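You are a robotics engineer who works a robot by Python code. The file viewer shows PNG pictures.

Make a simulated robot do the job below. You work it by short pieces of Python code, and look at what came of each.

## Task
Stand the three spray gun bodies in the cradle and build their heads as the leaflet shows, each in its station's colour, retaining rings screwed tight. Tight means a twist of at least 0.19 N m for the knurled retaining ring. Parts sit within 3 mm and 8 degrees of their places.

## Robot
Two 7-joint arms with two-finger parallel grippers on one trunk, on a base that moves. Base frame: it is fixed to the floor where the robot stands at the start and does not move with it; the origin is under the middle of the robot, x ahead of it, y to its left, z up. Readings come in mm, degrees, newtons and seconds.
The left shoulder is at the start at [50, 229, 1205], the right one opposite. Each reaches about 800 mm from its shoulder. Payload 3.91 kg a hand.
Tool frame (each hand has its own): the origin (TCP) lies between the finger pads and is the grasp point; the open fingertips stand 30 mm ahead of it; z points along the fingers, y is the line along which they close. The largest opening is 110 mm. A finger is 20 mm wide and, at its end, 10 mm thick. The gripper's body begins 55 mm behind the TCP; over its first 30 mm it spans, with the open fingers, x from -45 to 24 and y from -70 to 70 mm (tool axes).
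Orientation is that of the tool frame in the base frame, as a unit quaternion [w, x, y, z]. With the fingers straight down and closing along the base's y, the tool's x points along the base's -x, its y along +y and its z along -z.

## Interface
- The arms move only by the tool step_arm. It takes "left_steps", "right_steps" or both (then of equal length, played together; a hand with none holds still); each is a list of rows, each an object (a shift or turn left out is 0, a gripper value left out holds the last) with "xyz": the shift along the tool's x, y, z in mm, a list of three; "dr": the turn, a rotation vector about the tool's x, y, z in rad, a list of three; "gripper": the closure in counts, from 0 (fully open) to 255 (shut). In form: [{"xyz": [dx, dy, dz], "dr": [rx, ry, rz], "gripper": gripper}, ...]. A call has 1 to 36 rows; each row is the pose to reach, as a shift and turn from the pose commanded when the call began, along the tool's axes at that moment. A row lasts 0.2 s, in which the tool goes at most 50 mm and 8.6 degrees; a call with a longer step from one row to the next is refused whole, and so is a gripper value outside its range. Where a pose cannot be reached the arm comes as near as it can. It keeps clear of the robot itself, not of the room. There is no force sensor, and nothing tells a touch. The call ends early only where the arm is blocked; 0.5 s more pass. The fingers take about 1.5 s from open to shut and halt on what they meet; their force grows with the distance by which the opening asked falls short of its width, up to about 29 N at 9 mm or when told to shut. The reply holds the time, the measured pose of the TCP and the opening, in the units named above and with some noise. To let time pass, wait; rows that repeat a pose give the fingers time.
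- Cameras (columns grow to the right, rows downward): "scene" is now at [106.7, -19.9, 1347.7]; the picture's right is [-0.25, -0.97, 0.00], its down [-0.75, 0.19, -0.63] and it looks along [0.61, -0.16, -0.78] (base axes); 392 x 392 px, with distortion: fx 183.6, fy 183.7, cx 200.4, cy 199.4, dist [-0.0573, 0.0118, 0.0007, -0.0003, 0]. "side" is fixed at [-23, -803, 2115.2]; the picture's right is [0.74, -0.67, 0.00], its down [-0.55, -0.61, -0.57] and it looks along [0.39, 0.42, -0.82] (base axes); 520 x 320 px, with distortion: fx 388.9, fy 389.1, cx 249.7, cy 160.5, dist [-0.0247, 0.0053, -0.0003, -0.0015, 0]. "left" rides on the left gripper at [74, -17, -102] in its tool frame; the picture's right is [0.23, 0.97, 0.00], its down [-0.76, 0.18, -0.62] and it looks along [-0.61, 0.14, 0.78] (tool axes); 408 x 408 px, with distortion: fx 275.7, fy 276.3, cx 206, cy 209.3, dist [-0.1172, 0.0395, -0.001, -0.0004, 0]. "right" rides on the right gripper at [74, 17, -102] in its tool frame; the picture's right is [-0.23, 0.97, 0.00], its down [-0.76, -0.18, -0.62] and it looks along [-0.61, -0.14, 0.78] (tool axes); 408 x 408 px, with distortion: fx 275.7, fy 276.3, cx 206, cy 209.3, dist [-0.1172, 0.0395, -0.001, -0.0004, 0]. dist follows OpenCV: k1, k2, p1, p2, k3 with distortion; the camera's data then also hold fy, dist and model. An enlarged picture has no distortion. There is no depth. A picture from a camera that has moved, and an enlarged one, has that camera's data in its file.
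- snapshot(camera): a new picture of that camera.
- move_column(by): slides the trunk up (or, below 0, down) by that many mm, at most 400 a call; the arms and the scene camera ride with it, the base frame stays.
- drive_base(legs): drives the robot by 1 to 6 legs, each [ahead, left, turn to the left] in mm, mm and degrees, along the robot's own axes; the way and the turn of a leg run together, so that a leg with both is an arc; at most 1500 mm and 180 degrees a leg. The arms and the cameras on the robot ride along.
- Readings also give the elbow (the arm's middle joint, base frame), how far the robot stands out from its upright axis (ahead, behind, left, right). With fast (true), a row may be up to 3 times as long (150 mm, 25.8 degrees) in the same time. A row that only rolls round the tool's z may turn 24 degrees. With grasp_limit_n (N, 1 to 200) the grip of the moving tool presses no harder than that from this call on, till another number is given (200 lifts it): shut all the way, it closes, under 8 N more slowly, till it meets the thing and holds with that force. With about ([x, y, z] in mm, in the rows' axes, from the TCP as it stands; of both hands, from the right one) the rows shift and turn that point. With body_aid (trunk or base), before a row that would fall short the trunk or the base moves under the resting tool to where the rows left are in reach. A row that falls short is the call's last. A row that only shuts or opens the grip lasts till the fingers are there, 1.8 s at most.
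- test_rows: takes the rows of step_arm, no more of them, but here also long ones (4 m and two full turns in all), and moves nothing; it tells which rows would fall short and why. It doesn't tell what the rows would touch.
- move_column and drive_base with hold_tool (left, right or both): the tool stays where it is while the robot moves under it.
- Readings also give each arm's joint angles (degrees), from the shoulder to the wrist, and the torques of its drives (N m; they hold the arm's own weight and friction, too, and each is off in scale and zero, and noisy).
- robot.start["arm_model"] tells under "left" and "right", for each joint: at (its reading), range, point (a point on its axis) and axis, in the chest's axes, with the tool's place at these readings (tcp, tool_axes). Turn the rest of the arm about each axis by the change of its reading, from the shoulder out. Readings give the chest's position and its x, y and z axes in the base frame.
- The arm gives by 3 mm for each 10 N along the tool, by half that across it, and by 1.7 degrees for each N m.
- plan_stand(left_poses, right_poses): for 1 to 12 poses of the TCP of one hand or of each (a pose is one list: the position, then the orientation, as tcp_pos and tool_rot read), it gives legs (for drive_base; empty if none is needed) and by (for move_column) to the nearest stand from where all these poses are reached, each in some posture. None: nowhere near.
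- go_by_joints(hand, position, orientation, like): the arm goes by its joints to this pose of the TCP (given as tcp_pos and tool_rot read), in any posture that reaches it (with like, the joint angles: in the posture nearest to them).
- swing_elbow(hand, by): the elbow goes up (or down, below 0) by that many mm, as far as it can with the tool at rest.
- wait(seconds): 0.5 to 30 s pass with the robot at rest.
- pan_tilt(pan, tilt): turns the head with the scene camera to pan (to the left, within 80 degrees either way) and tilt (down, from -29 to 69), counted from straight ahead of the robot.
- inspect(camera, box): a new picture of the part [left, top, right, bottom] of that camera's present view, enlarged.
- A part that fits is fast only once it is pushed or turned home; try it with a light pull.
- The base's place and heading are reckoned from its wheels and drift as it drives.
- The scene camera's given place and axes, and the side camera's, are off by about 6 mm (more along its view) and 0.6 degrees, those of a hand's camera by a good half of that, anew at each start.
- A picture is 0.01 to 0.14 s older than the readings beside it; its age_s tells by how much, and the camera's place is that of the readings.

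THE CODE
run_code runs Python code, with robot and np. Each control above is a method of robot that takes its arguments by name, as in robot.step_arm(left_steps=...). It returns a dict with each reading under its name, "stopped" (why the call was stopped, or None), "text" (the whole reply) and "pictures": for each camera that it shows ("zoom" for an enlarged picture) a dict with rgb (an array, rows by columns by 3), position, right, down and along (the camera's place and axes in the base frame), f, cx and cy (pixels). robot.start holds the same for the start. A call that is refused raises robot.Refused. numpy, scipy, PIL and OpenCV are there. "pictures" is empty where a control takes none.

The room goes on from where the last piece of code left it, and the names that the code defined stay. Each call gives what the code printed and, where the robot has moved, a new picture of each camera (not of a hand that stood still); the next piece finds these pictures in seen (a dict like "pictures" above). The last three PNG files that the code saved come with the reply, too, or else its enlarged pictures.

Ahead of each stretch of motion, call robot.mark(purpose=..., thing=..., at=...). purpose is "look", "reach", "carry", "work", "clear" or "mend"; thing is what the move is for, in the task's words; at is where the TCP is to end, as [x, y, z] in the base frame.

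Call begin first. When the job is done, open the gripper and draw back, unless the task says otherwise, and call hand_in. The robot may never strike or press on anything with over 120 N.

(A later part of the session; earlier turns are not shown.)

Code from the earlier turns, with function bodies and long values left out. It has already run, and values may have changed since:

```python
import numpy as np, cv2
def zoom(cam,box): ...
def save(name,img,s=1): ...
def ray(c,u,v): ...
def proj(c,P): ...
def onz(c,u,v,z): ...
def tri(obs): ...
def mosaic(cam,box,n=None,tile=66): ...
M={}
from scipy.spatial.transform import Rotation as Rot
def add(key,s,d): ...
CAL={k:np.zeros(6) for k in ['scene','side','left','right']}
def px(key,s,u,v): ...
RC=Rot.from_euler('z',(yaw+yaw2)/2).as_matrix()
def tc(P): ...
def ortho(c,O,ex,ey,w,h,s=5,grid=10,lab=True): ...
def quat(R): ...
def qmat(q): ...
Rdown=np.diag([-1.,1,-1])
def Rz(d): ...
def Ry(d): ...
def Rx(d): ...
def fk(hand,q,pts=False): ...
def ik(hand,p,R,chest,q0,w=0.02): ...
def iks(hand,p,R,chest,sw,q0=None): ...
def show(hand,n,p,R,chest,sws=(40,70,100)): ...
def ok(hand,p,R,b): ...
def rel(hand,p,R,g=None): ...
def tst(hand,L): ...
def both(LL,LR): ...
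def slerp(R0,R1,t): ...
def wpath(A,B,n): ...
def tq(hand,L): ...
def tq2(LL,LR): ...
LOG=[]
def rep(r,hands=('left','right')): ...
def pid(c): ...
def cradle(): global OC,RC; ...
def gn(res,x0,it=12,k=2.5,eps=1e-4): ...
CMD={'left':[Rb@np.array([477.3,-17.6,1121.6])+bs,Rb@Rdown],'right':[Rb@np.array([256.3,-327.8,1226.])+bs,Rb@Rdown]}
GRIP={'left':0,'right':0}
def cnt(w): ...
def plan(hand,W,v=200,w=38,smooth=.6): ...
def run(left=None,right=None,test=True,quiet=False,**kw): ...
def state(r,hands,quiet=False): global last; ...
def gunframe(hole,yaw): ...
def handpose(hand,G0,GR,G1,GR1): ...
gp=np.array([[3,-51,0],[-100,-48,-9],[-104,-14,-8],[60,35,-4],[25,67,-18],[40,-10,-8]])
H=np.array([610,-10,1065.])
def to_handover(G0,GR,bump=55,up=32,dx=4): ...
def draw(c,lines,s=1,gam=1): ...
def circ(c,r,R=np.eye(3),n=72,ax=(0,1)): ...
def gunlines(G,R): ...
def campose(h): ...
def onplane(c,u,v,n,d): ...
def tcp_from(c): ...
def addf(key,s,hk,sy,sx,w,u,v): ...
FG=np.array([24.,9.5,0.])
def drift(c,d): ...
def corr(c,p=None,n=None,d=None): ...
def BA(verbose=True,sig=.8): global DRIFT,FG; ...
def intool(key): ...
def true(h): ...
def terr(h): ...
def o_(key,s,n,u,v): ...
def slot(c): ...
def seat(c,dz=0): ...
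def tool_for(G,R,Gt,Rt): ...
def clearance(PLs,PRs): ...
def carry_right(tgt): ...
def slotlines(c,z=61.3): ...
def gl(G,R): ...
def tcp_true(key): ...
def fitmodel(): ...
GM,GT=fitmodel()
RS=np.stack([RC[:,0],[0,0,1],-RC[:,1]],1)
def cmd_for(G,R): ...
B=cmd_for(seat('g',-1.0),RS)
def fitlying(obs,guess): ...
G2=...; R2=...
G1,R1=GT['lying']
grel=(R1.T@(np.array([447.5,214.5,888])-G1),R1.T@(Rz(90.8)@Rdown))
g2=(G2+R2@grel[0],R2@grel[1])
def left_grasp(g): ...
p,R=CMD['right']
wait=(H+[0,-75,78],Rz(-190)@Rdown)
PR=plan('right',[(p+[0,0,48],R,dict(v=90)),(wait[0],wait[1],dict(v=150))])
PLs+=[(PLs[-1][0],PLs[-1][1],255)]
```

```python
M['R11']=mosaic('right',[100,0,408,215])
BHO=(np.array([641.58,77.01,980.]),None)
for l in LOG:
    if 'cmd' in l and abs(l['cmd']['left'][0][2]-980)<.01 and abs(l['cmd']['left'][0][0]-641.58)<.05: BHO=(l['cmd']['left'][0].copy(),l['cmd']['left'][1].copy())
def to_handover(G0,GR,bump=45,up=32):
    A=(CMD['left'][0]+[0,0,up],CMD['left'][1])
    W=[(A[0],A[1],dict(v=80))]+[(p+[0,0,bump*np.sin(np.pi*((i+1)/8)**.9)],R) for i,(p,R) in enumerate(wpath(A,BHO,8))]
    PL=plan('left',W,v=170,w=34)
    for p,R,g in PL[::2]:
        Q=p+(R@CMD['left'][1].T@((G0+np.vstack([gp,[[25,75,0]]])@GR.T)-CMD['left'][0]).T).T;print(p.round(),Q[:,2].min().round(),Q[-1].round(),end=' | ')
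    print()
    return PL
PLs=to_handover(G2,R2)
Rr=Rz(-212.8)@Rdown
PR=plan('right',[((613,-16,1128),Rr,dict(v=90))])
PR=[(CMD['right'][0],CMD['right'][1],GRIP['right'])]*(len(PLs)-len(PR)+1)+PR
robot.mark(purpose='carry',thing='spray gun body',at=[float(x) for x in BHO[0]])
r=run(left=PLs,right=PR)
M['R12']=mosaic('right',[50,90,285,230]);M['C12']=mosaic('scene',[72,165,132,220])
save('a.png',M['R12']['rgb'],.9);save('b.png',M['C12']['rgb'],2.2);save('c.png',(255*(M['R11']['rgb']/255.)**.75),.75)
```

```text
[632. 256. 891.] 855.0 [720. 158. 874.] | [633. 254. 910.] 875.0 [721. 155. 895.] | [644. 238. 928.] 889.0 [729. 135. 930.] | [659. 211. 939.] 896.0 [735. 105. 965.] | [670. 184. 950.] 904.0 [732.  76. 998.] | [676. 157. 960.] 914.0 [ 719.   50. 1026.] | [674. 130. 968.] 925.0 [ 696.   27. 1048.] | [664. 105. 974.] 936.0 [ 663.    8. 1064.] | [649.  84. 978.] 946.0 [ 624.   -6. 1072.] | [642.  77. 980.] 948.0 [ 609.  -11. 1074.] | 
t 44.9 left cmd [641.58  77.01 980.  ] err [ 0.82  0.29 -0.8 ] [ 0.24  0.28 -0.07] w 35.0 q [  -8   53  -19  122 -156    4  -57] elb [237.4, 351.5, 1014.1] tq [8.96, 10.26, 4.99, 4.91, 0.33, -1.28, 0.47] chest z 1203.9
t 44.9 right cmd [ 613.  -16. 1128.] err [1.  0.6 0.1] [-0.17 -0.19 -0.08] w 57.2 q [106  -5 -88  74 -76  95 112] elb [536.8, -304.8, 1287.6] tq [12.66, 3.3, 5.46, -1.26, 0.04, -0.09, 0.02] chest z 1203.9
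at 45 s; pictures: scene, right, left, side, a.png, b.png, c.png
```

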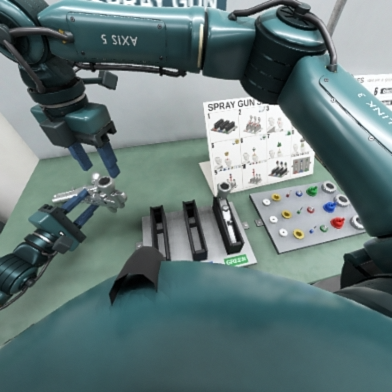

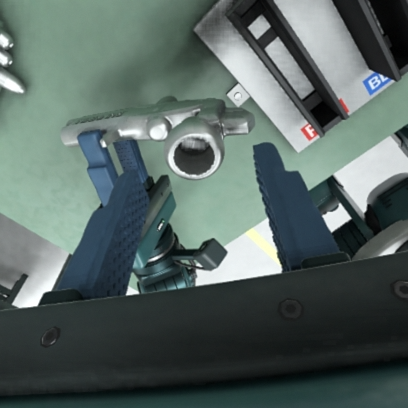

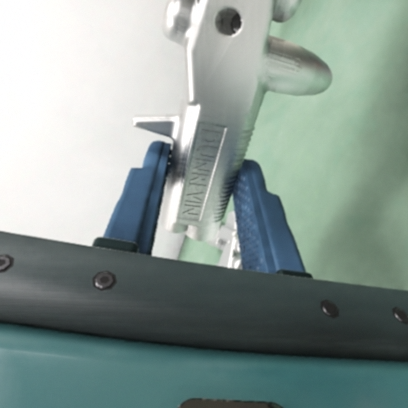

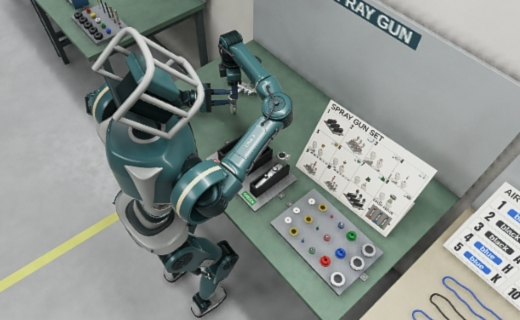

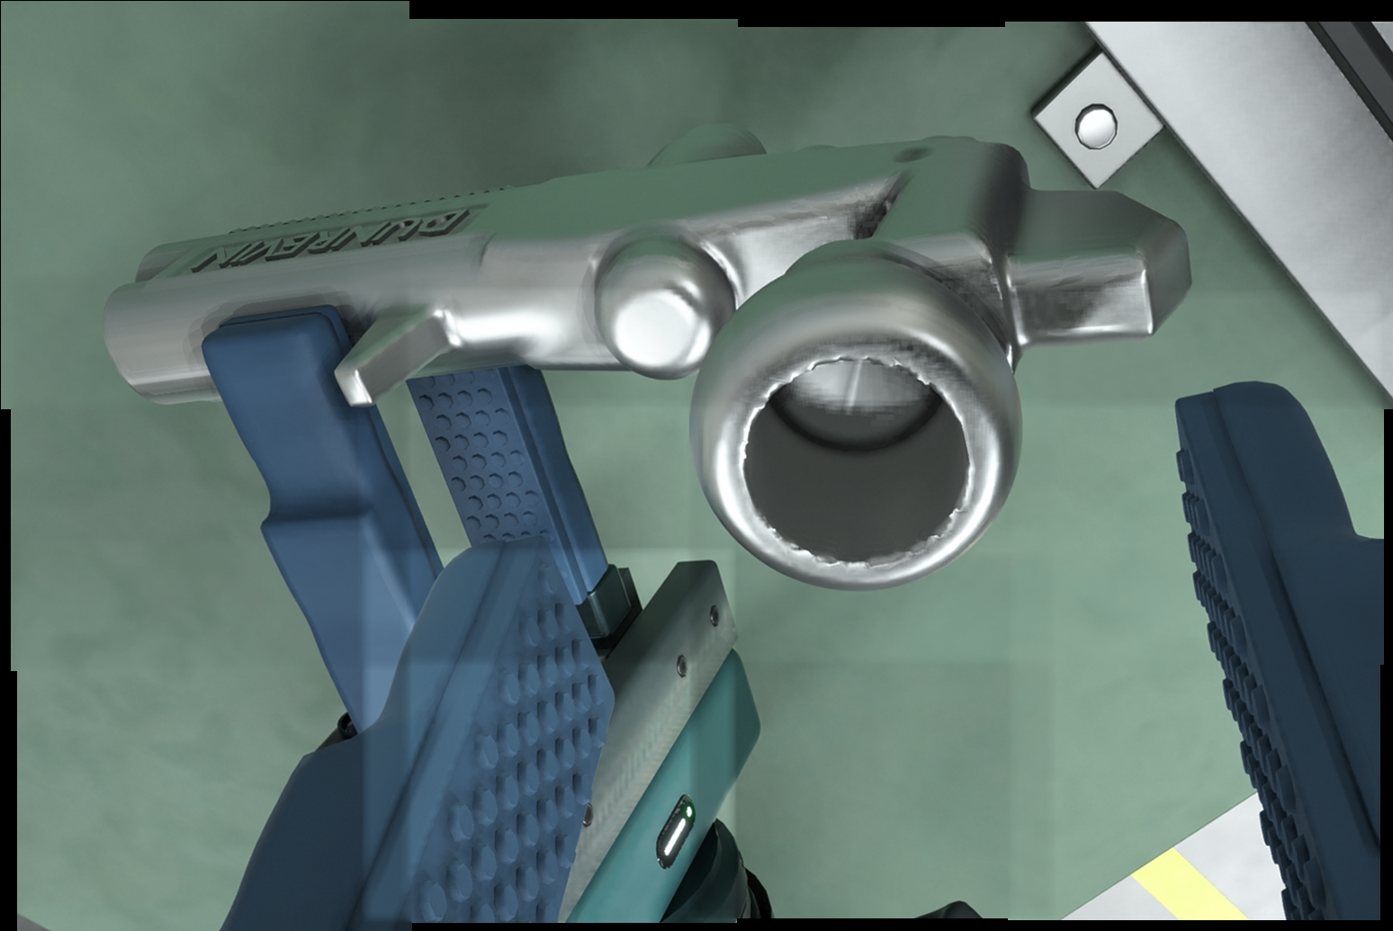

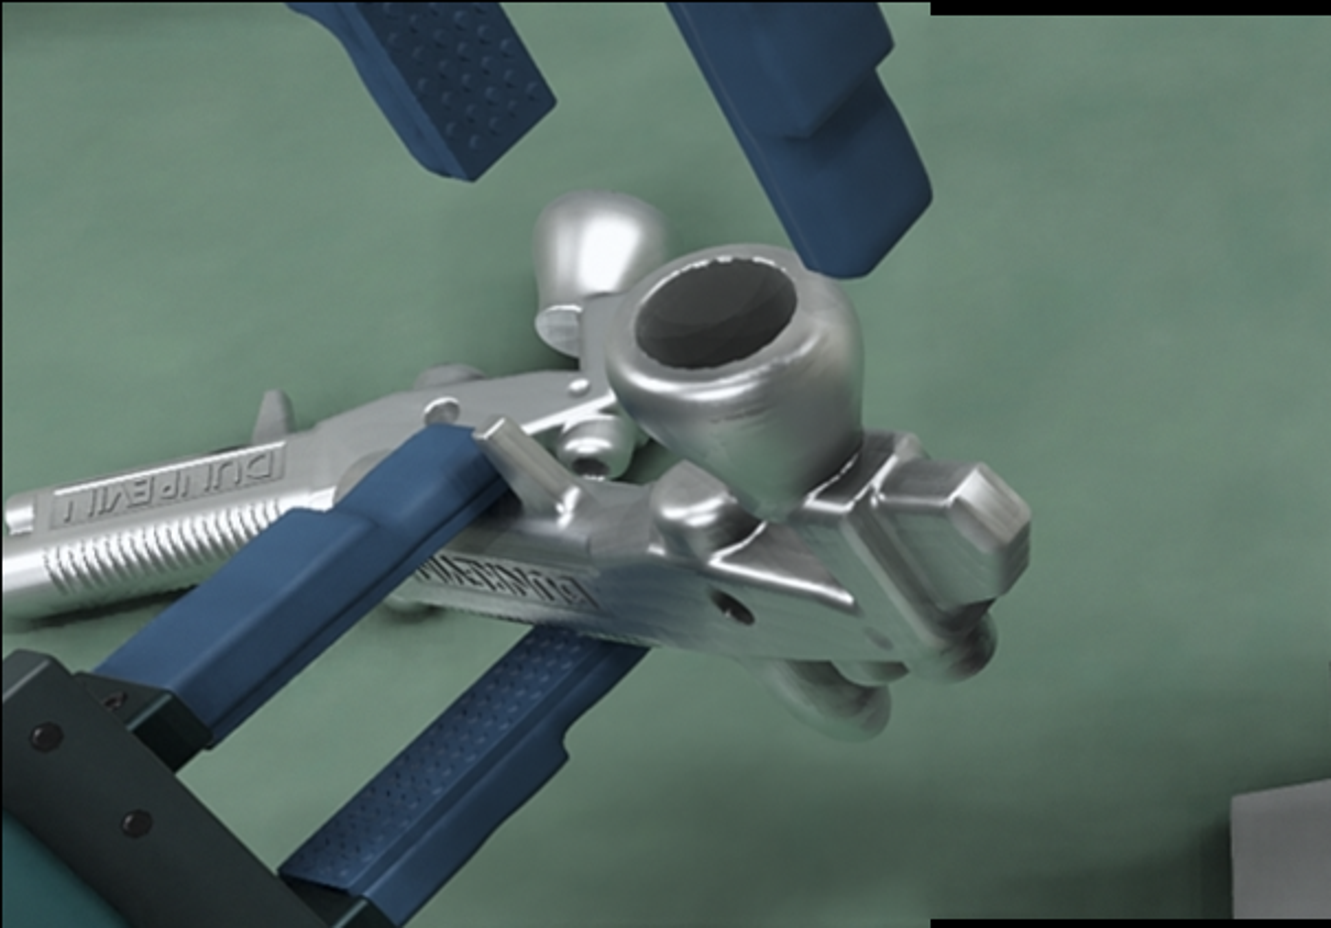

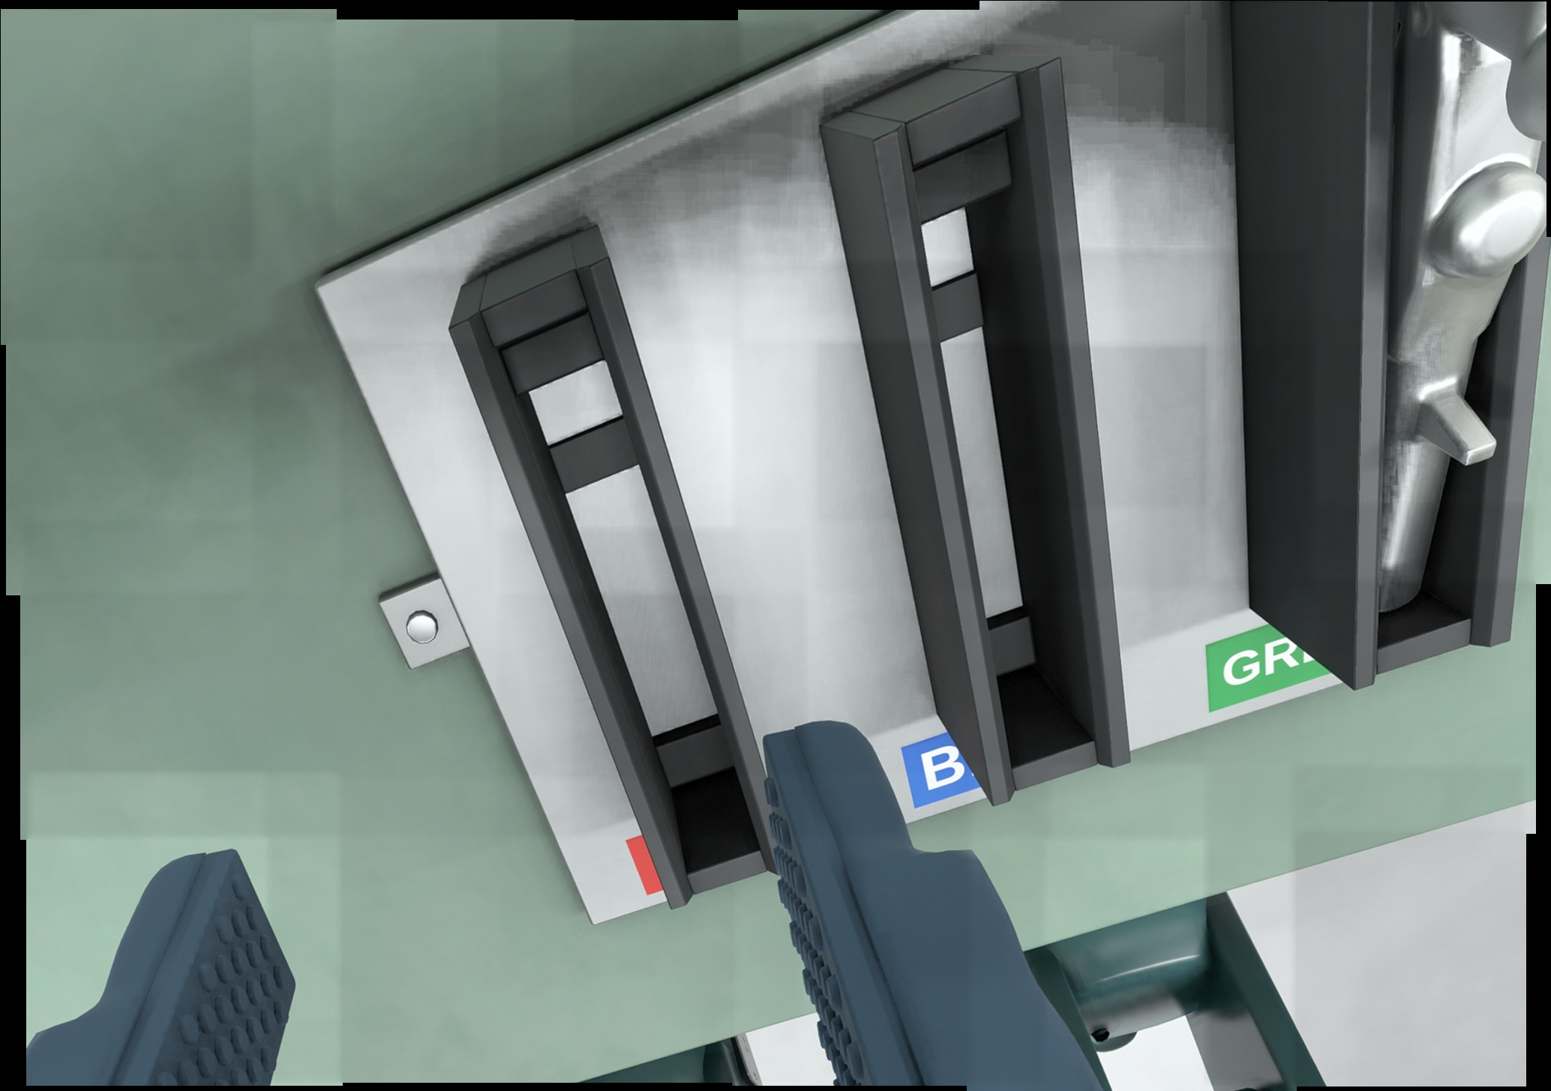

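```python
add('R11',.75,dict(rtfl=(449,329),rtfr=(608,258),rtnl=(673,909),btfl=(873,141),btfr=(1060,58),btnl=(993,805),btnr=(1130,761),gtnl=(1356,690),gtnr=(1510,640),gbnl=(1249,607),bbnl=(937,715),Rfl=(626,839),Rnl=(647,895),Bfl=(902,746),Bnl=(915,808),Gfl=(1205,645),Gnl=(1209,712),scl=(421,627)))
addf('R11',.75,'R11',1,1,57.2,764,735);addf('R11',.75,'R11',-1,1,57.2,236,849);addf('R11',.75,'R11',-1,-1,57.2,296,985)
add('R12',.9,dict(m_mouth=(856,461),m_spike=(353,387),scl=(1096,126)));add('C12',2.2,dict(m_mouth=(716,314),m_spike=(491,429),g3dimple=(579,386)))
addf('C12',2.2,'R12',-1,-1,57.2,473,182);addf('C12',2.2,'R12',-1,1,57.2,557,102)
PT=BA(False);cradle();print(CAL,FG);GM,GT=fitmodel();RS=np.stack([RC[:,0],[0,0,1],-RC[:,1]],1)
def fitpose(obs,G,R,sp=5,sr=3):
    def pose(x): return G+x[:3],Rot.from_rotvec(np.radians(x[3:])).as_matrix()@R
    CC={o[0]:corr(M[o[0]]) for o in obs}
    def res(x):
        g,r_=pose(x);r=[]
        for k,n,u,v in obs:
            Q=g+r_@GM[n];c=CC[k];mm=np.linalg.norm(Q-c['position'])/c['f'];r+=list((proj(c,Q)[0]-[u,v])*mm/np.hypot(.3,mm))
        return np.r_[r,x[:3]/sp,x[3:]/sr]
    x,r,Hh=gn(res,np.zeros(6));print('shift',x,'sd',np.sqrt(np.diag(np.linalg.inv(Hh))),'res',np.round(r[:-6],1));return pose(x)
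G,R=fitpose([o_('R12',.9,'mouth',856,461),o_('R12',.9,'spike',353,387),o_('R12',.9,'dimple2',912,155),o_('C12',2.2,'mouth',716,314),o_('C12',2.2,'spike',491,429),o_('C12',2.2,'hole',731,607),o_('C12',2.2,'dimple',879,641)],*GT['left'])
mo=G+R@GM['mouth'];print('mouth',mo,'first',GT['left'][0]+GT['left'][1]@GM['mouth'],np.round(R,3).tolist())
def right_grasp(G,R):
    mo=G+R@GM['mouth'];yw=np.degrees(np.arctan2(R[1,0],R[0,0]))-90
    Rr=Rz(yw+.2)@Rdown;p=mo+[0,0,6.5]
    P=plan('right',[(p+[0,0,30],Rr,dict(v=60)),(p,Rr,dict(v=60))],smooth=.4)
    return P+[(P[-1][0],P[-1][1],255)]
P=right_grasp(G,R)
robot.mark(purpose='reach',thing='spray gun body',at=[float(x) for x in P[-1][0]])
r=run(right=P);terr('right')
```

```text
[-2.19 -2.25] [472.45 -91.52 864.05]
{'scene': array([-0.02, -0.16, -4.95, -0.26,  0.27, -0.2 ]), 'side': array([-2.18,  0.24, -0.11, -0.14,  0.06, -0.01]), 'left': array([ 1.04,  0.84,  2.92, -0.04,  0.07,  0.4 ]), 'right': array([ 3.53, -3.1 ,  7.72,  0.16,  0.29,  0.16])} [27.49  9.5   1.01]
rms 0.5188827359184262 [ 0.4  0.8 -0.2  0.3  0.1 -0.5  0.6  0.4 -0.4 -0.1 -0.   1.2 -0.7 -0.4  0.2 -1.   0.1 -0.6 -0.  -0.8 -0.2  0.4 -0.2  0.7  0.2  0.2 -0.1  0.  -0.   0.1 -0.7
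 -0.4  0.2  0.3  0.7 -0.4  0.2 -0.1 -0.4 -0.9  0.  -0.2 -0.8 -0.   0.2 -0.1  0.6 -0.6 -0.6  0.3 -0.4 -0.6 -0.4  0.4  0.8 -0.6  0.4 -0.1 -0.9 -0.4 -0.1 -0.
 -1.  -0.5  0.3  0.2  0.6  0.3 -0.1  0.1  0.4  0.3 -0.1 -0.   0.5  0.3 -0.   0.4  0.2 -0.1  0.5 -0.2  0.5  0.1 -0.2 -0.2  1.1  0.4 -0.2 -0.2  0.4 -0.4 -0.5
 -0.8 -0.8  0.4  0.7 -0.6 -1.   0.2  0.  -0.1 -0.4  0.1  0.   0.   0.5  2.1 -0.   1.9 -0.2  0.4 -0.   0.  -0.   1.   0.1 -0.2  0.1  0.1  0.5  0. ]
shift [-0.67  2.04 -0.94 -0.29 -0.52 -0.55] sd [0.22 0.21 0.3  0.23 0.29 0.22] res [-0.2  0.3 -0.5 -0.1  0.9 -0.6  0.4  0.1 -0.8 -0.   0.5  1.  -0.7 -0.4]
mouth [ 611.45  -11.05 1073.51] first [ 613.    -13.6  1074.46] [[-0.555, 0.003, -0.832], [-0.832, -0.0, 0.555], [0.001, 1.0, 0.002]]
t 47.0 right cmd [ 611.45  -11.05 1080.01] err [ 0.35  0.45 -0.71] [ 0.08 -0.14  0.18] w 35.4 q [101  -5 -92  76 -79  90 114] elb [542.8, -308.0, 1262.0] tq [12.01, 3.26, 5.35, -0.9, 0.03, 0.22, 0.09] chest z 1203.9
right cam err [-0.72  0.72 -1.37] [ 0.04 -0.32  0.16]
at 47 s; pictures: scene, right, side
```

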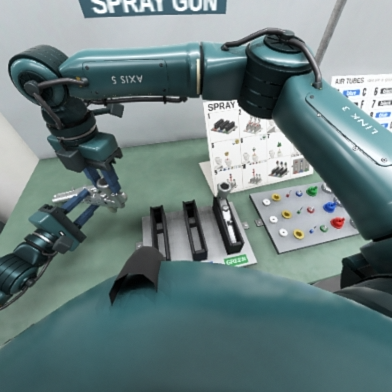

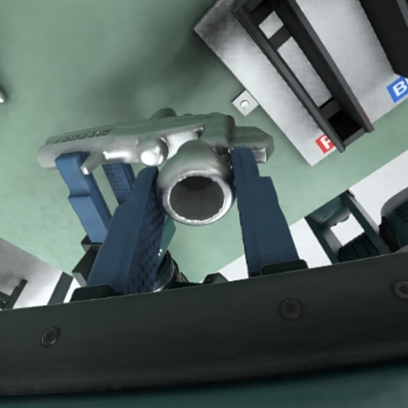

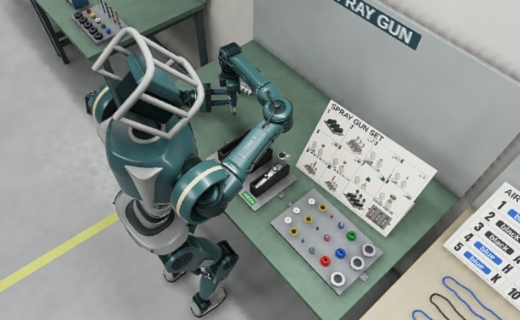

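```python
Gt,Rt=GT['tool']
def handover_out(c,left_goal,bump=25):
    p,R=CMD['left'];back=p-45*R[:,2]+[0,12,4]
    robot.mark(purpose='clear',thing='spray gun body',at=[float(x) for x in back])
    run(left=[(p,R,cnt(70))],quiet=True)
    W=[(back,R,dict(v=110))]+[(q+[0,0,bump*np.sin(np.pi*(i+1)/6)],Q) for i,(q,Q) in enumerate(wpath((back,R),left_goal,6))]
    PLs=plan('left',W,w=34)
    tgt=tool_for(seat(c,70),RS,Gt,Rt)
    PR=[(CMD['right'][0],CMD['right'][1],255)]*3+carry_right(tgt)
    clearance(PLs,PR)
    robot.mark(purpose='carry',thing='spray gun body',at=[float(x) for x in tool_for(seat(c,0),RS,Gt,Rt)[0]])
    return run(left=PLs,right=PR)
HOLE_A=29.5
r=handover_out('b',(np.array([792,165,975.]),Rz(93)@Rdown));terr('right')
M['R13']=mosaic('right',[15,30,285,240]);M['C13']=mosaic('scene',[172,170,222,268]);M['L13']=mosaic('left',[90,0,260,225])
save('a.png',draw(corr(M['R13']),slotlines('b'),.9,.7));save('b.png',draw(corr(M['C13']),slotlines('b'),2,.7));save('c.png',M['L13']['rgb'],.9)
```

```text
[(13, 906), (18, 907), (30, 910), (43, 913), (40, 916), (27, 921), (45, 927), (60, 924), (44, 922), (62, 920), (95, 920), (132, 920), (142, 922), (146, 925), (154, 930), (170, 937), (187, 943), (194, 948), (201, 950), (208, 950), (213, 950), (215, 950)]
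t 53.4 left cmd [792. 165. 975.] err [0.  0.5 0. ] [-0.07 -0.25  0.24] w 70.5 q [  68   29  -50   58 -122  102  -68] elb [505.2, 247.5, 1110.6] tq [20.69, 4.42, 4.24, 3.19, 0.07, -0.05, 0.33] chest z 1202.6
t 53.4 right cmd [ 604.58 -191.79 1070.87] err [ 0.22 -1.11  0.03] [ 0.03 -0.19  0.09] w 35.4 q [ 95  29 -86 107 -84  94 -10] elb [521.1, -485.8, 1233.0] tq [13.22, 0.46, 6.61, -0.67, 0.16, -0.04, 0.07] chest z 1202.6
right cam err [-3.12  0.22 -0.03] [ 0.17 -0.03 -0.13]
at 53 s; pictures: scene, right, left, side, a.png, b.png, c.png
```

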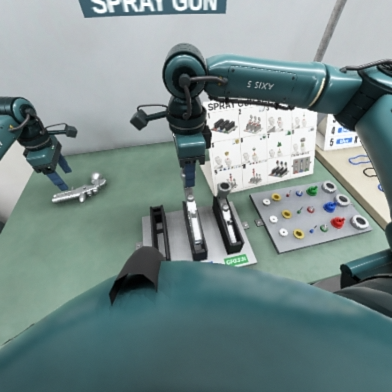

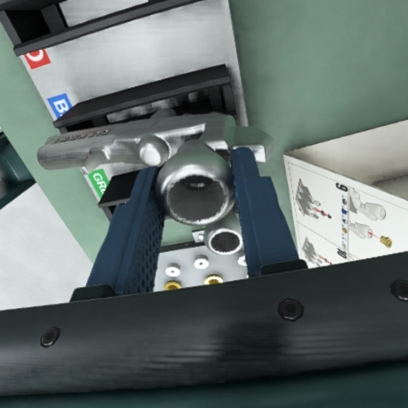

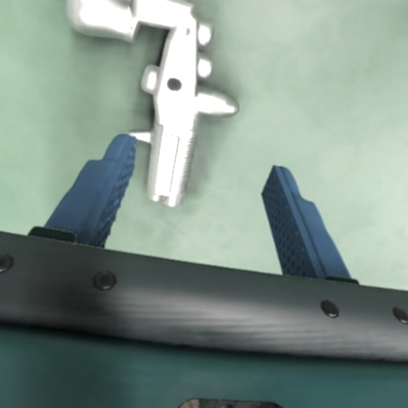

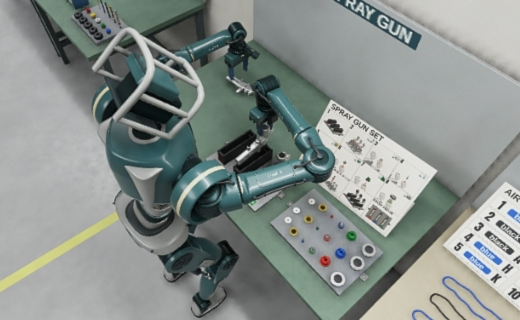

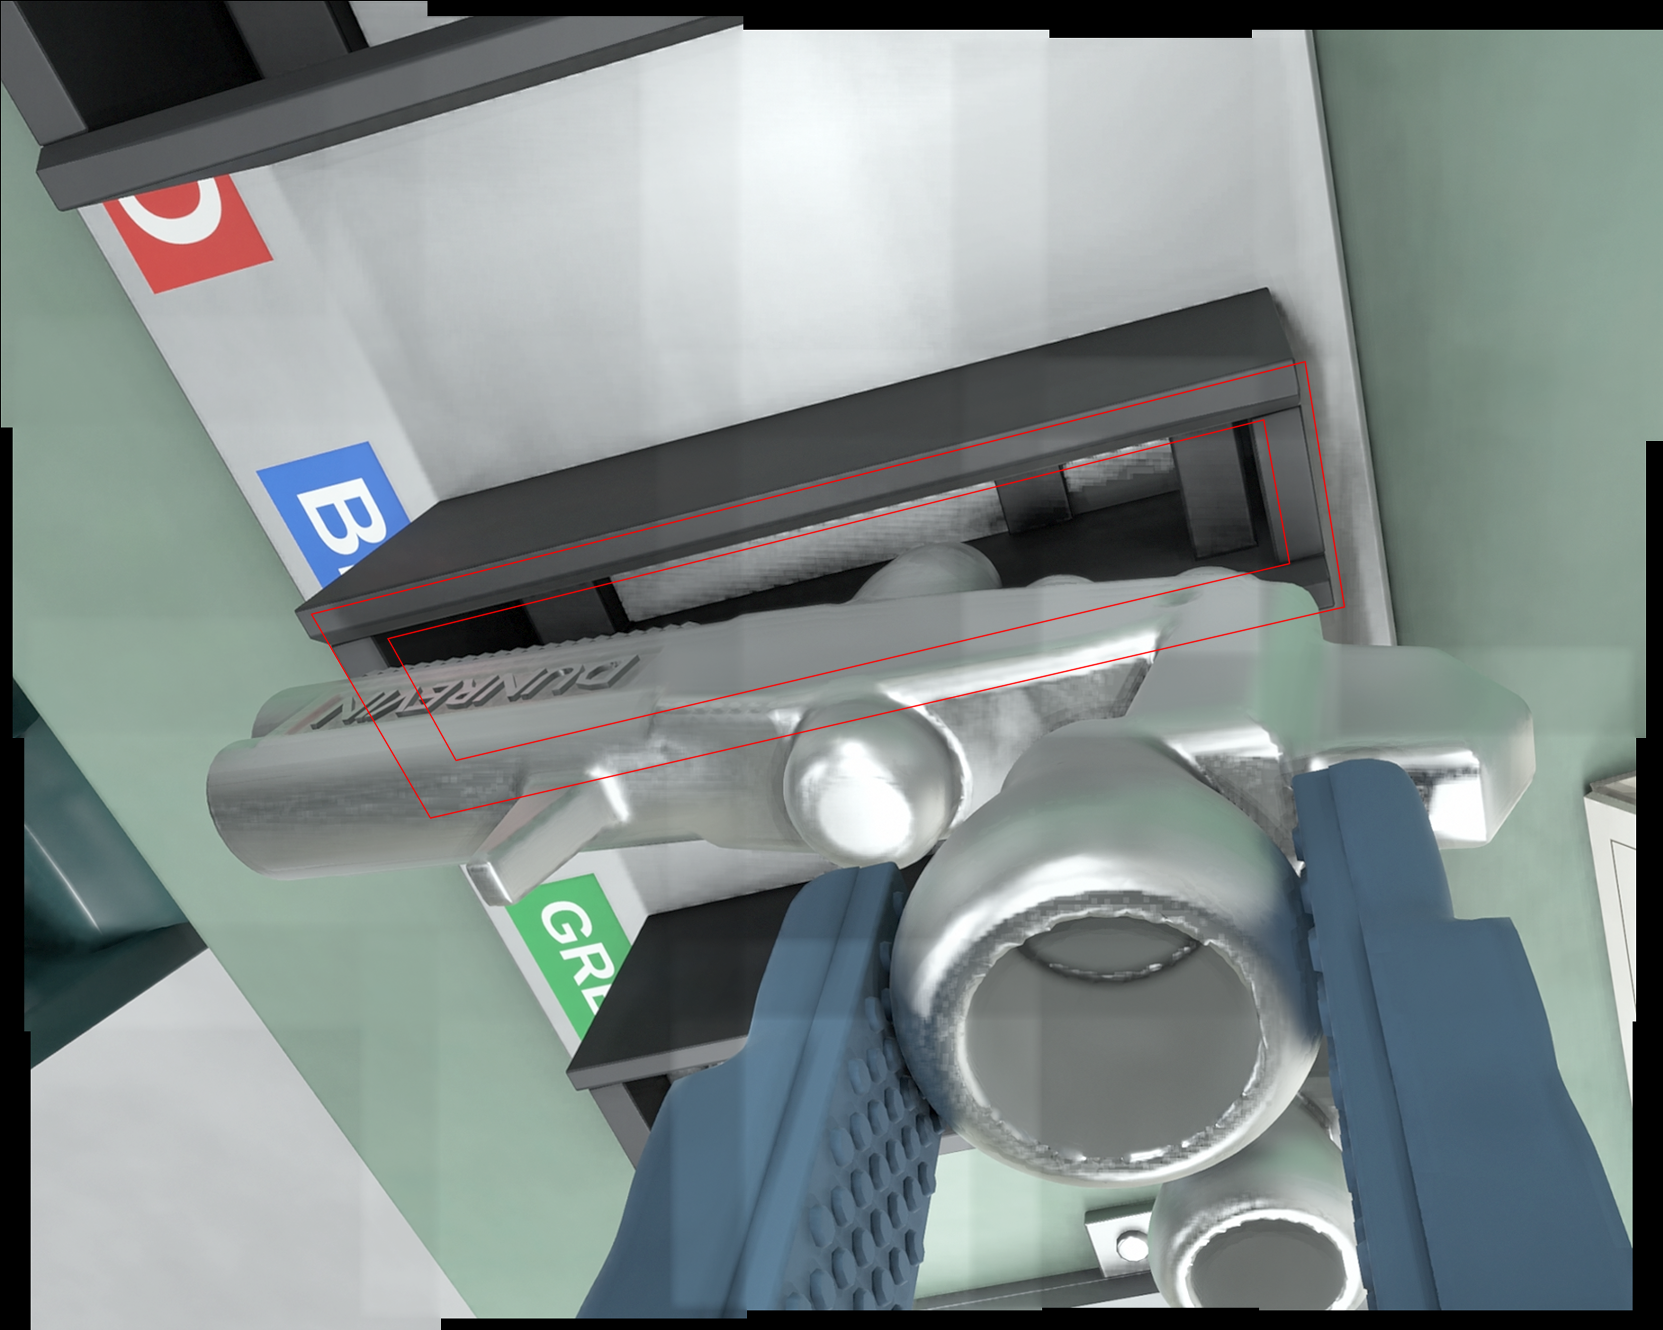

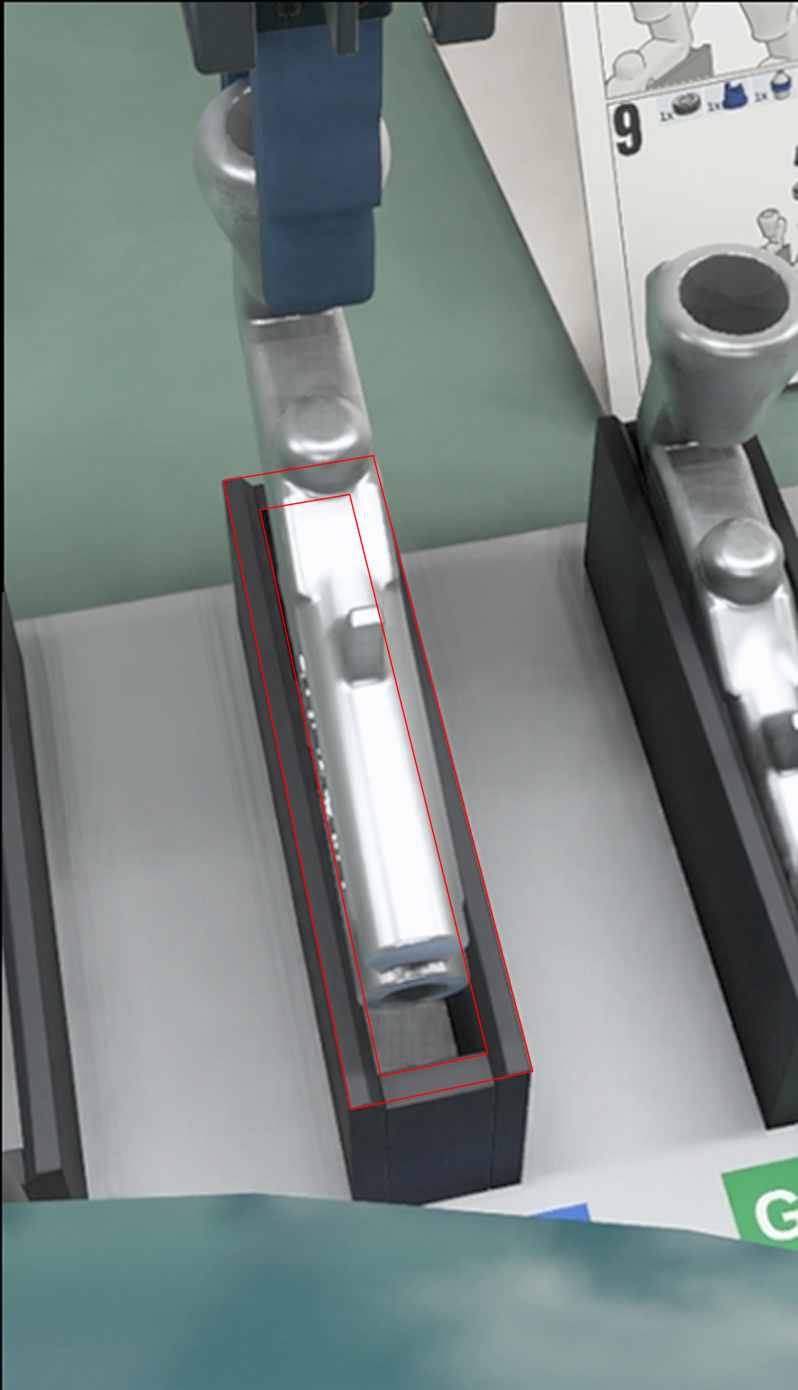

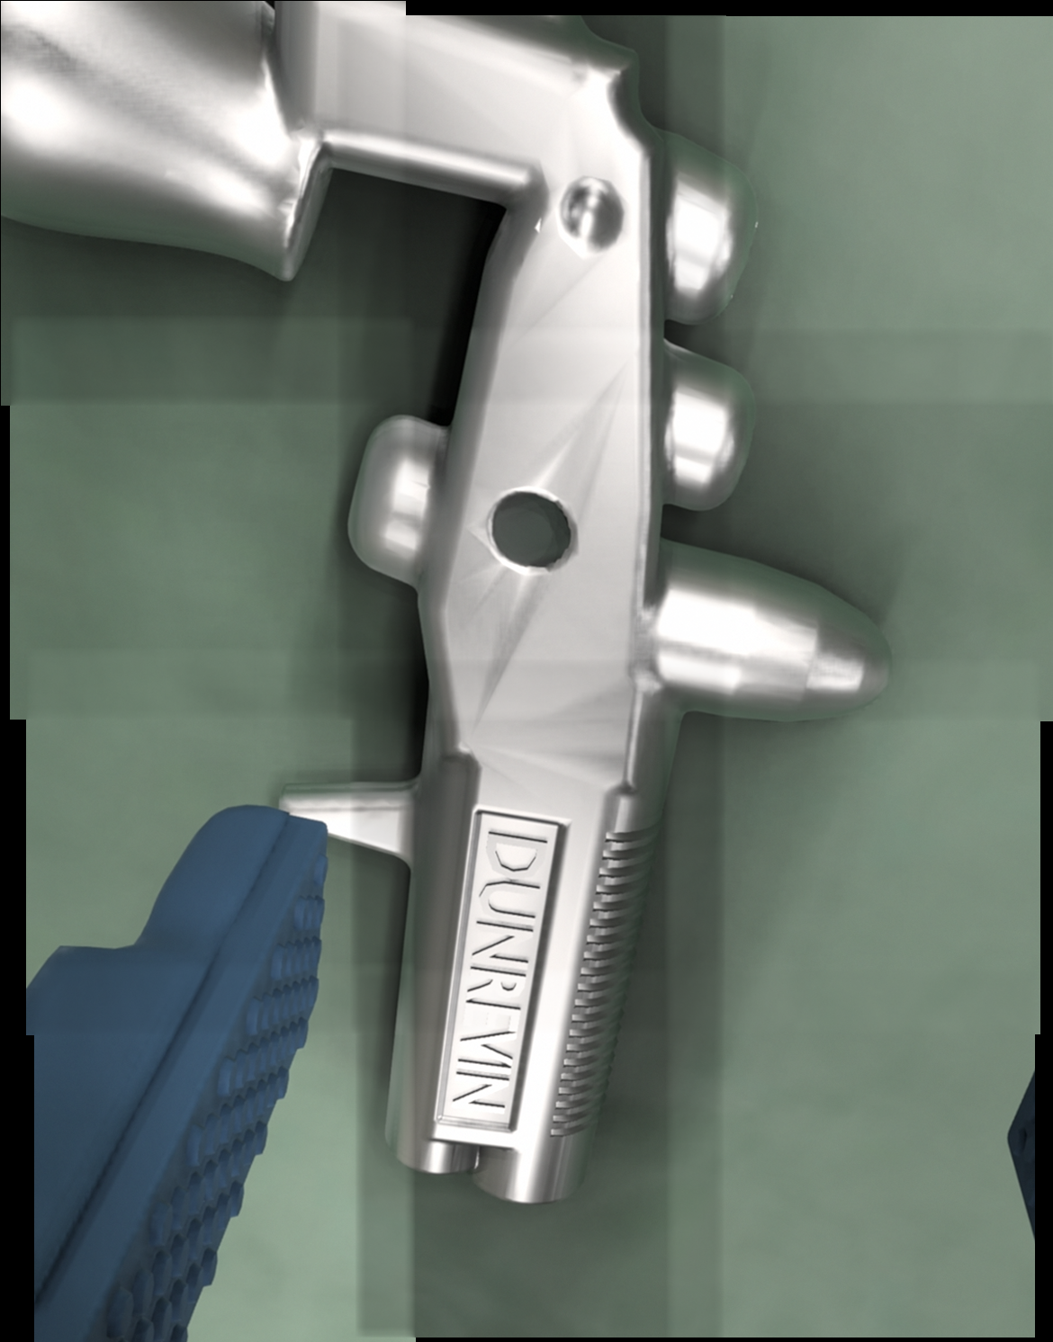

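```python
add('R13',.9,dict(btfl=(1293,360),btnl=(295,609),btfr=(1333,607),bbnl=(440,500),Bfl=(368,441),Bnl=(256,471),Rfr=(273,260),Rnr=(154,294),rtnr=(62,211),gtnl=(566,1071),gbnl=(648,914),Gfl=(594,874),scr=(1132,1247),n_spike=(487,882)))
add('C13',2,dict(n_spike=(366,616),btnl=(351,1108),btnr=(532,1071),btfl=(223,481),bbnr=(521,1182),gtfl=(598,420),gbfl=(585,565),gbnl=(767,1127),Gfl=(723,1174)))
SIGN={'left':(1.,.1),'right':(1.,.1),'scene':(.4,.05),'side':(.05,.005)}
PT=BA(False);cradle();print(CAL,FG);
import io,contextlib
with contextlib.redirect_stdout(io.StringIO()): GM,GT=fitmodel()
RS=np.stack([RC[:,0],[0,0,1],-RC[:,1]],1)
G,R=GT['slot'];GM['tube']=R.T@(tri([px('C8',2,452,877),px('S8',2.2,352,799)])[0]-G);print('tube',GM['tube'])
for k in ['R5','R7','R8','R11','R12','R13']:
    pt,Rq=tcp_true(k);l=min([l for l in LOG if 'cmd' in l],key=lambda l:np.linalg.norm(l['cmd']['right'][0]-pt))
    print(k,'true-cmd',pt-l['cmd']['right'][0],np.degrees(Rot.from_matrix(Rq@l['cmd']['right'][1].T).as_rotvec()),'true-read',pt-l['right_tcp_pos'],'true-cam',pt-tcp_from(M[k])[0])
pt,Rq=tcp_true('R13');Gt,Rt=GT['tool']
G,R=fitpose([o_('R13',.9,'mouth',1112,1037),o_('R13',.9,'spike',487,882),o_('R13',.9,'dimple2',1181,597),o_('C13',2,'spike',366,616),o_('C13',2,'tube',418,992)],pt+Rq@Gt,Rq@Rt,1.,1.)
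print('off seat',tc(G)-tc(seat('b')),np.degrees(Rot.from_matrix(R@RS.T).as_rotvec()))
(G3,R3),y3=fitlying([o_('L13',.9,n,*uv) for n,uv in dict(hole=(531,530),dimple=(593,214),lab1=(565,823),lab4=(479,811),lab2=(513,1131),lab3=(437,1123),spike=(283,799)).items()],[818,147,2,0])
```

```text
[-2.21 -2.26] [472.32 -91.51 864.22]
{'scene': array([-0.26,  0.01, -5.24, -0.25,  0.3 , -0.2 ]), 'side': array([-2.51, -0.29, -0.3 , -0.16,  0.07, -0.01]), 'left': array([ 1.  ,  0.94,  2.82, -0.02,  0.09,  0.41]), 'right': array([ 3.57, -3.1 ,  7.69,  0.16,  0.28,  0.14])} [27.44  9.5   1.02]
tube [-100.93  -38.84    0.73]
R5 true-cmd [-0.53 -0.32 -0.21] [ 0.11 -0.15 -0.28] true-read [-0.33 -1.82  0.59] true-cam [-0.58  0.37 -0.1 ]
R7 true-cmd [-1.21 -1.3  -1.06] [-0.06  0.12 -0.24] true-read [-2.21  0.23 -0.76] true-cam [-0.48 -0.28  0.45]
R8 true-cmd [-0.79  0.02 -0.19] [ 0.15 -0.18 -0.29] true-read [-1.36 -1.23 -0.97] true-cam [ 0.53 -0.06 -0.03]
R11 true-cmd [-1.51  0.35 -0.18] [-0.21  0.03 -0.15] true-read [-0.81 -0.85 -1.58] true-cam [0.39 0.41 0.01]
R12 true-cmd [-1.74  0.96 -1.71] [-0.14 -0.21 -0.08] true-read [-2.74  0.36 -1.81] true-cam [-0.22  0.25 -0.13]
R13 true-cmd [-1.59 -0.68 -0.97] [ 0.18 -0.03 -0.01] true-read [-1.8   0.42 -1.  ] true-cam [ 1.53 -0.91 -0.93]
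shift [ 0.36  2.15  0.91  0.28  0.04 -0.85] sd [0.21 0.25 0.4  0.34 0.26 0.23] res [ 0.4  0.   0.2 -0.3 -0.4  0.4  0.   0.7  0.4 -0.3]
off seat [-1.08  1.66 69.88] [ 0.46  0.02 -0.84]
[819.58 147.65   2.72   1.01] [ 0.7  0.3 -0.4  0.6  0.3 -0.4 -0.4 -0.7  0.2 -1.3 -0.5 -0.6  0.1  1.3  1.4]
at 53 s; pictures: none, as the robot has not moved
```

```python
def insert_body(c,G,R,key):
    pt,Rq=tcp_true(key);gt,rt=Rq.T@(G-pt),Rq.T@R
    dp=CMD['right'][0]-pt;dR=CMD['right'][1]@Rq.T
    def cf(dz,da=0):
        p,Q=tool_for(seat(c,dz)+RC[:,0]*da,RS,gt,rt);return p+dp,dR@Q
    A,B,C_=cf(63,.4),cf(16,.4),cf(0,-.2)
    return plan('right',[(A[0],A[1],dict(v=25)),(B[0],B[1],dict(v=38)),(C_[0],C_[1],dict(v=22))],smooth=.4)
PR=insert_body('b',G,R,'R13')
G1,R1=GT['lying'];grel=(R1.T@(np.array([447.5,214.5,888])-G1),R1.T@(Rz(90.8)@Rdown))
g3=(G3+R3@grel[0]+[0,-.5,0],R3@grel[1]);g3[0][2]=888;print(g3[0])
PLs=left_grasp(g3);PLs=[(CMD['left'][0],CMD['left'][1],GRIP['left'])]*max(0,len(PR)-len(PLs))+PLs;PLs+=[(PLs[-1][0],PLs[-1][1],255)]
r=run(left=PLs,right=PR);terr('right')
M['R14']=mosaic('right',[5,60,285,240]);save('a.png',draw(corr(M['R14']),slotlines('b'),.8,.7))
```

```text
[809.53 215.12 888.  ]
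t 57.9 left cmd [809.53 215.12 888.  ] err [-0.83  0.58  0.  ] [-0.08 -0.08  0.29] w 35.6 q [  66   26  -53   38 -123   88  -80] elb [509.1, 230.2, 1100.2] tq [21.09, 4.21, 3.32, 3.05, 0.07, 0.08, 0.34] chest z 1204.8
t 57.9 right cmd [ 605.41 -192.51 1001.02] err [-0.61  0.11  1.08] [ 0.08 -0.41  0.06] w 35.4 q [ 90  29 -92 107 -91  88 -11] elb [522.0, -482.4, 1199.6] tq [10.67, 0.36, 5.04, -0.49, 0.18, -0.07, -0.05] chest z 1204.8
right cam err [-1.37  0.32  1.37] [ 0.19 -0.31  0.04]
at 58 s; pictures: scene, right, left, side, a.png
```

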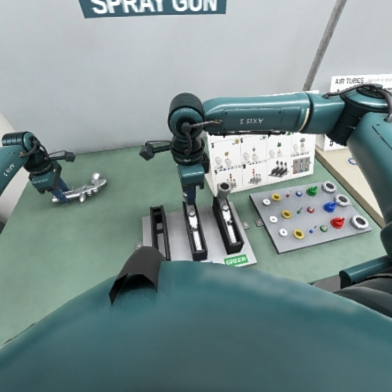

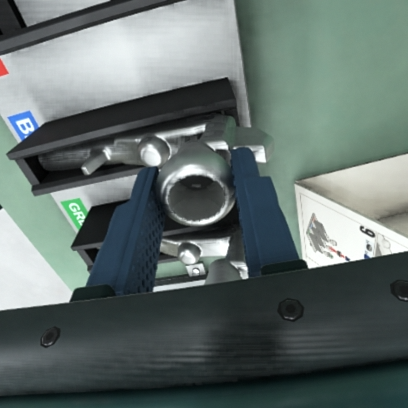

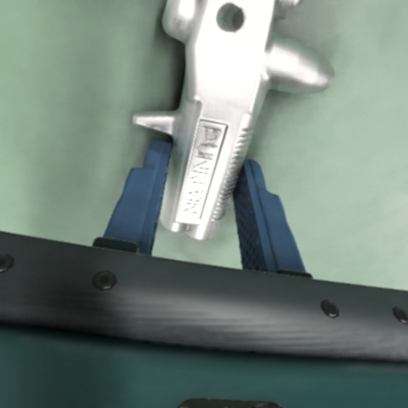

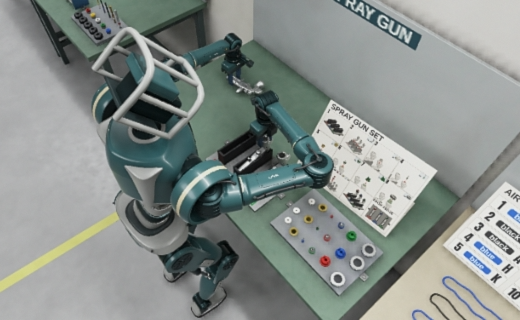

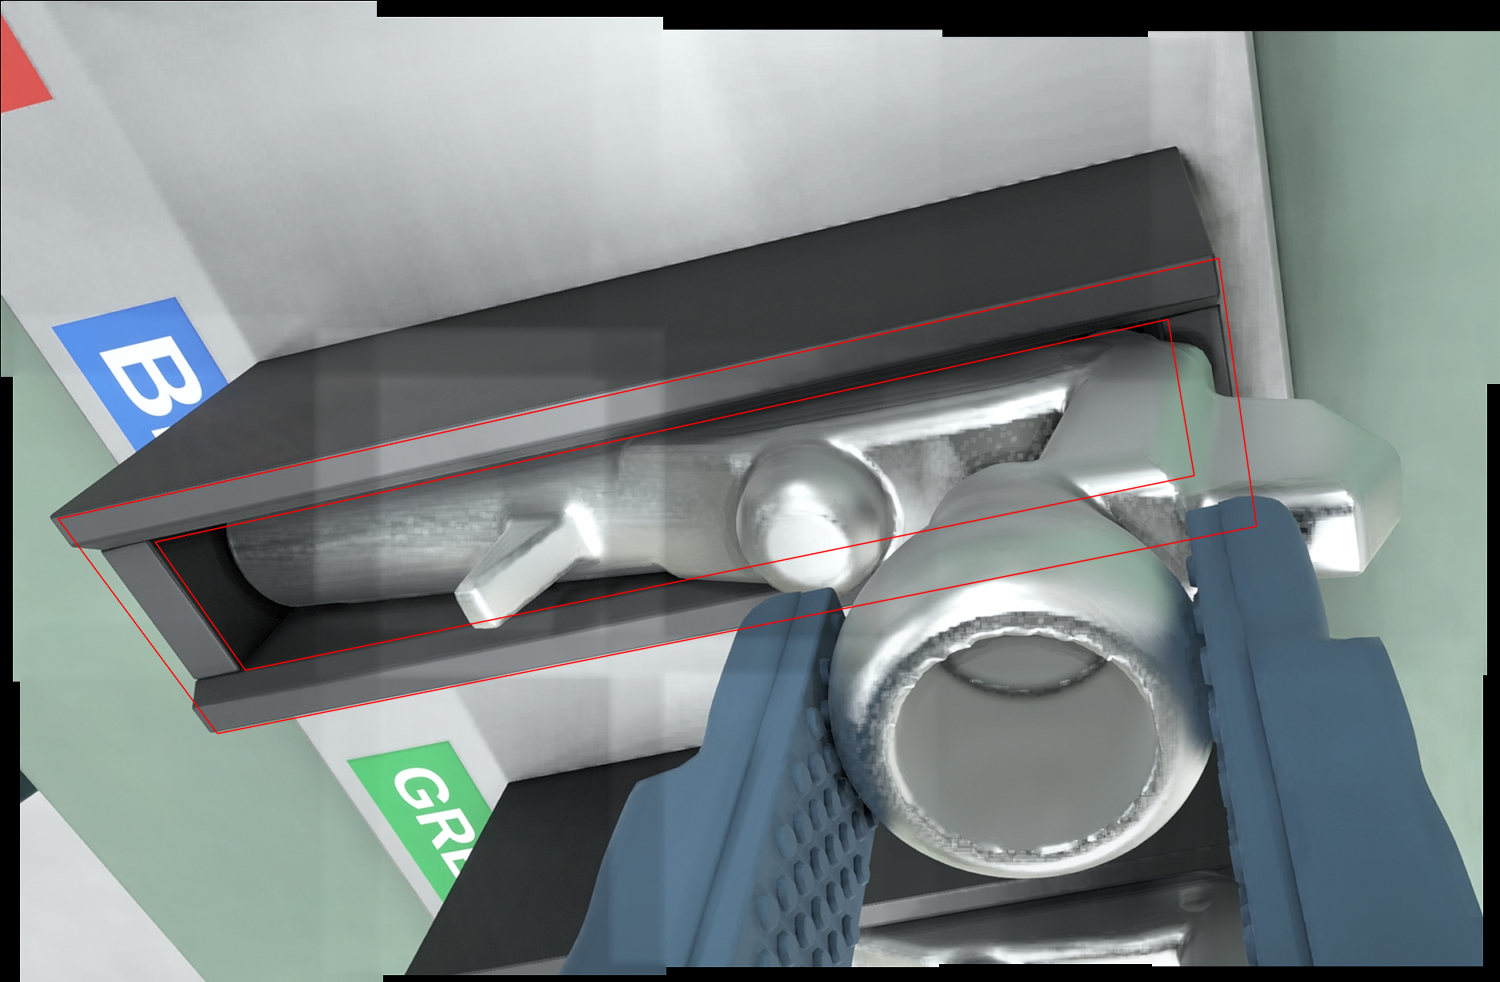

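```python
p,R=CMD['right']
robot.mark(purpose='clear',thing='spray gun body',at=[float(x) for x in p+[0,0,48]])
r=run(right=[(p+[0,0,1],R,cnt(58))],quiet=True)
PLs=to_handover(G3,R3,bump=35)
Rr=Rz(-213)@Rdown
PR=plan('right',[(p+[0,0,48],R,dict(v=90)),((608,-110,1135),Rz(-165)@Rdown,dict(v=150)),((612,-15,1128),Rr,dict(v=110))])
print(len(PLs),len(PR))
robot.mark(purpose='carry',thing='spray gun body',at=[float(x) for x in BHO[0]])
r=run(left=PLs,right=PR)
M['R15']=mosaic('right',[50,90,285,230]);M['C15']=mosaic('scene',[72,165,132,220])
save('a.png',M['R15']['rgb'],.9);save('b.png',M['C15']['rgb'],2.2)
```

```text
[810. 215. 891.] 856.0 [889. 111. 875.] | [809. 213. 909.] 876.0 [889. 109. 896.] | [803. 200. 924.] 887.0 [880.  93. 927.] | [792. 179. 932.] 890.0 [860.  69. 957.] | [777. 157. 941.] 896.0 [832.  47. 988.] | [757. 136. 950.] 906.0 [ 795.   27. 1016.] | [730. 115. 960.] 917.0 [ 748.   11. 1039.] | [695.  97. 969.] 931.0 [ 691.   -1. 1058.] | [657.  82. 977.] 944.0 [ 632.   -8. 1070.] | [642.  77. 980.] 948.0 [ 608.  -10. 1074.] | 
19 22
t 63.4 left cmd [641.58  77.01 980.  ] err [ 0.02  1.29 -1.  ] [0.38 0.08 0.22] w 35.6 q [  -8   52  -18  122 -145    5  -69] elb [233.3, 349.7, 1008.0] tq [9.09, 10.43, 4.97, 5.43, 0.26, -1.51, 0.52] chest z 1205.2
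t 63.4 right cmd [ 612.  -15. 1128.] err [-0.2  0.1  0. ] [0.07 0.22 0.01] w 57.5 q [107  -4 -90  74 -73  93 112] elb [536.8, -307.7, 1298.7] tq [11.86, 2.57, 4.9, -1.55, -0.03, -0.1, 0.09] chest z 1205.2
at 63 s; pictures: scene, right, left, side, a.png, b.png
```

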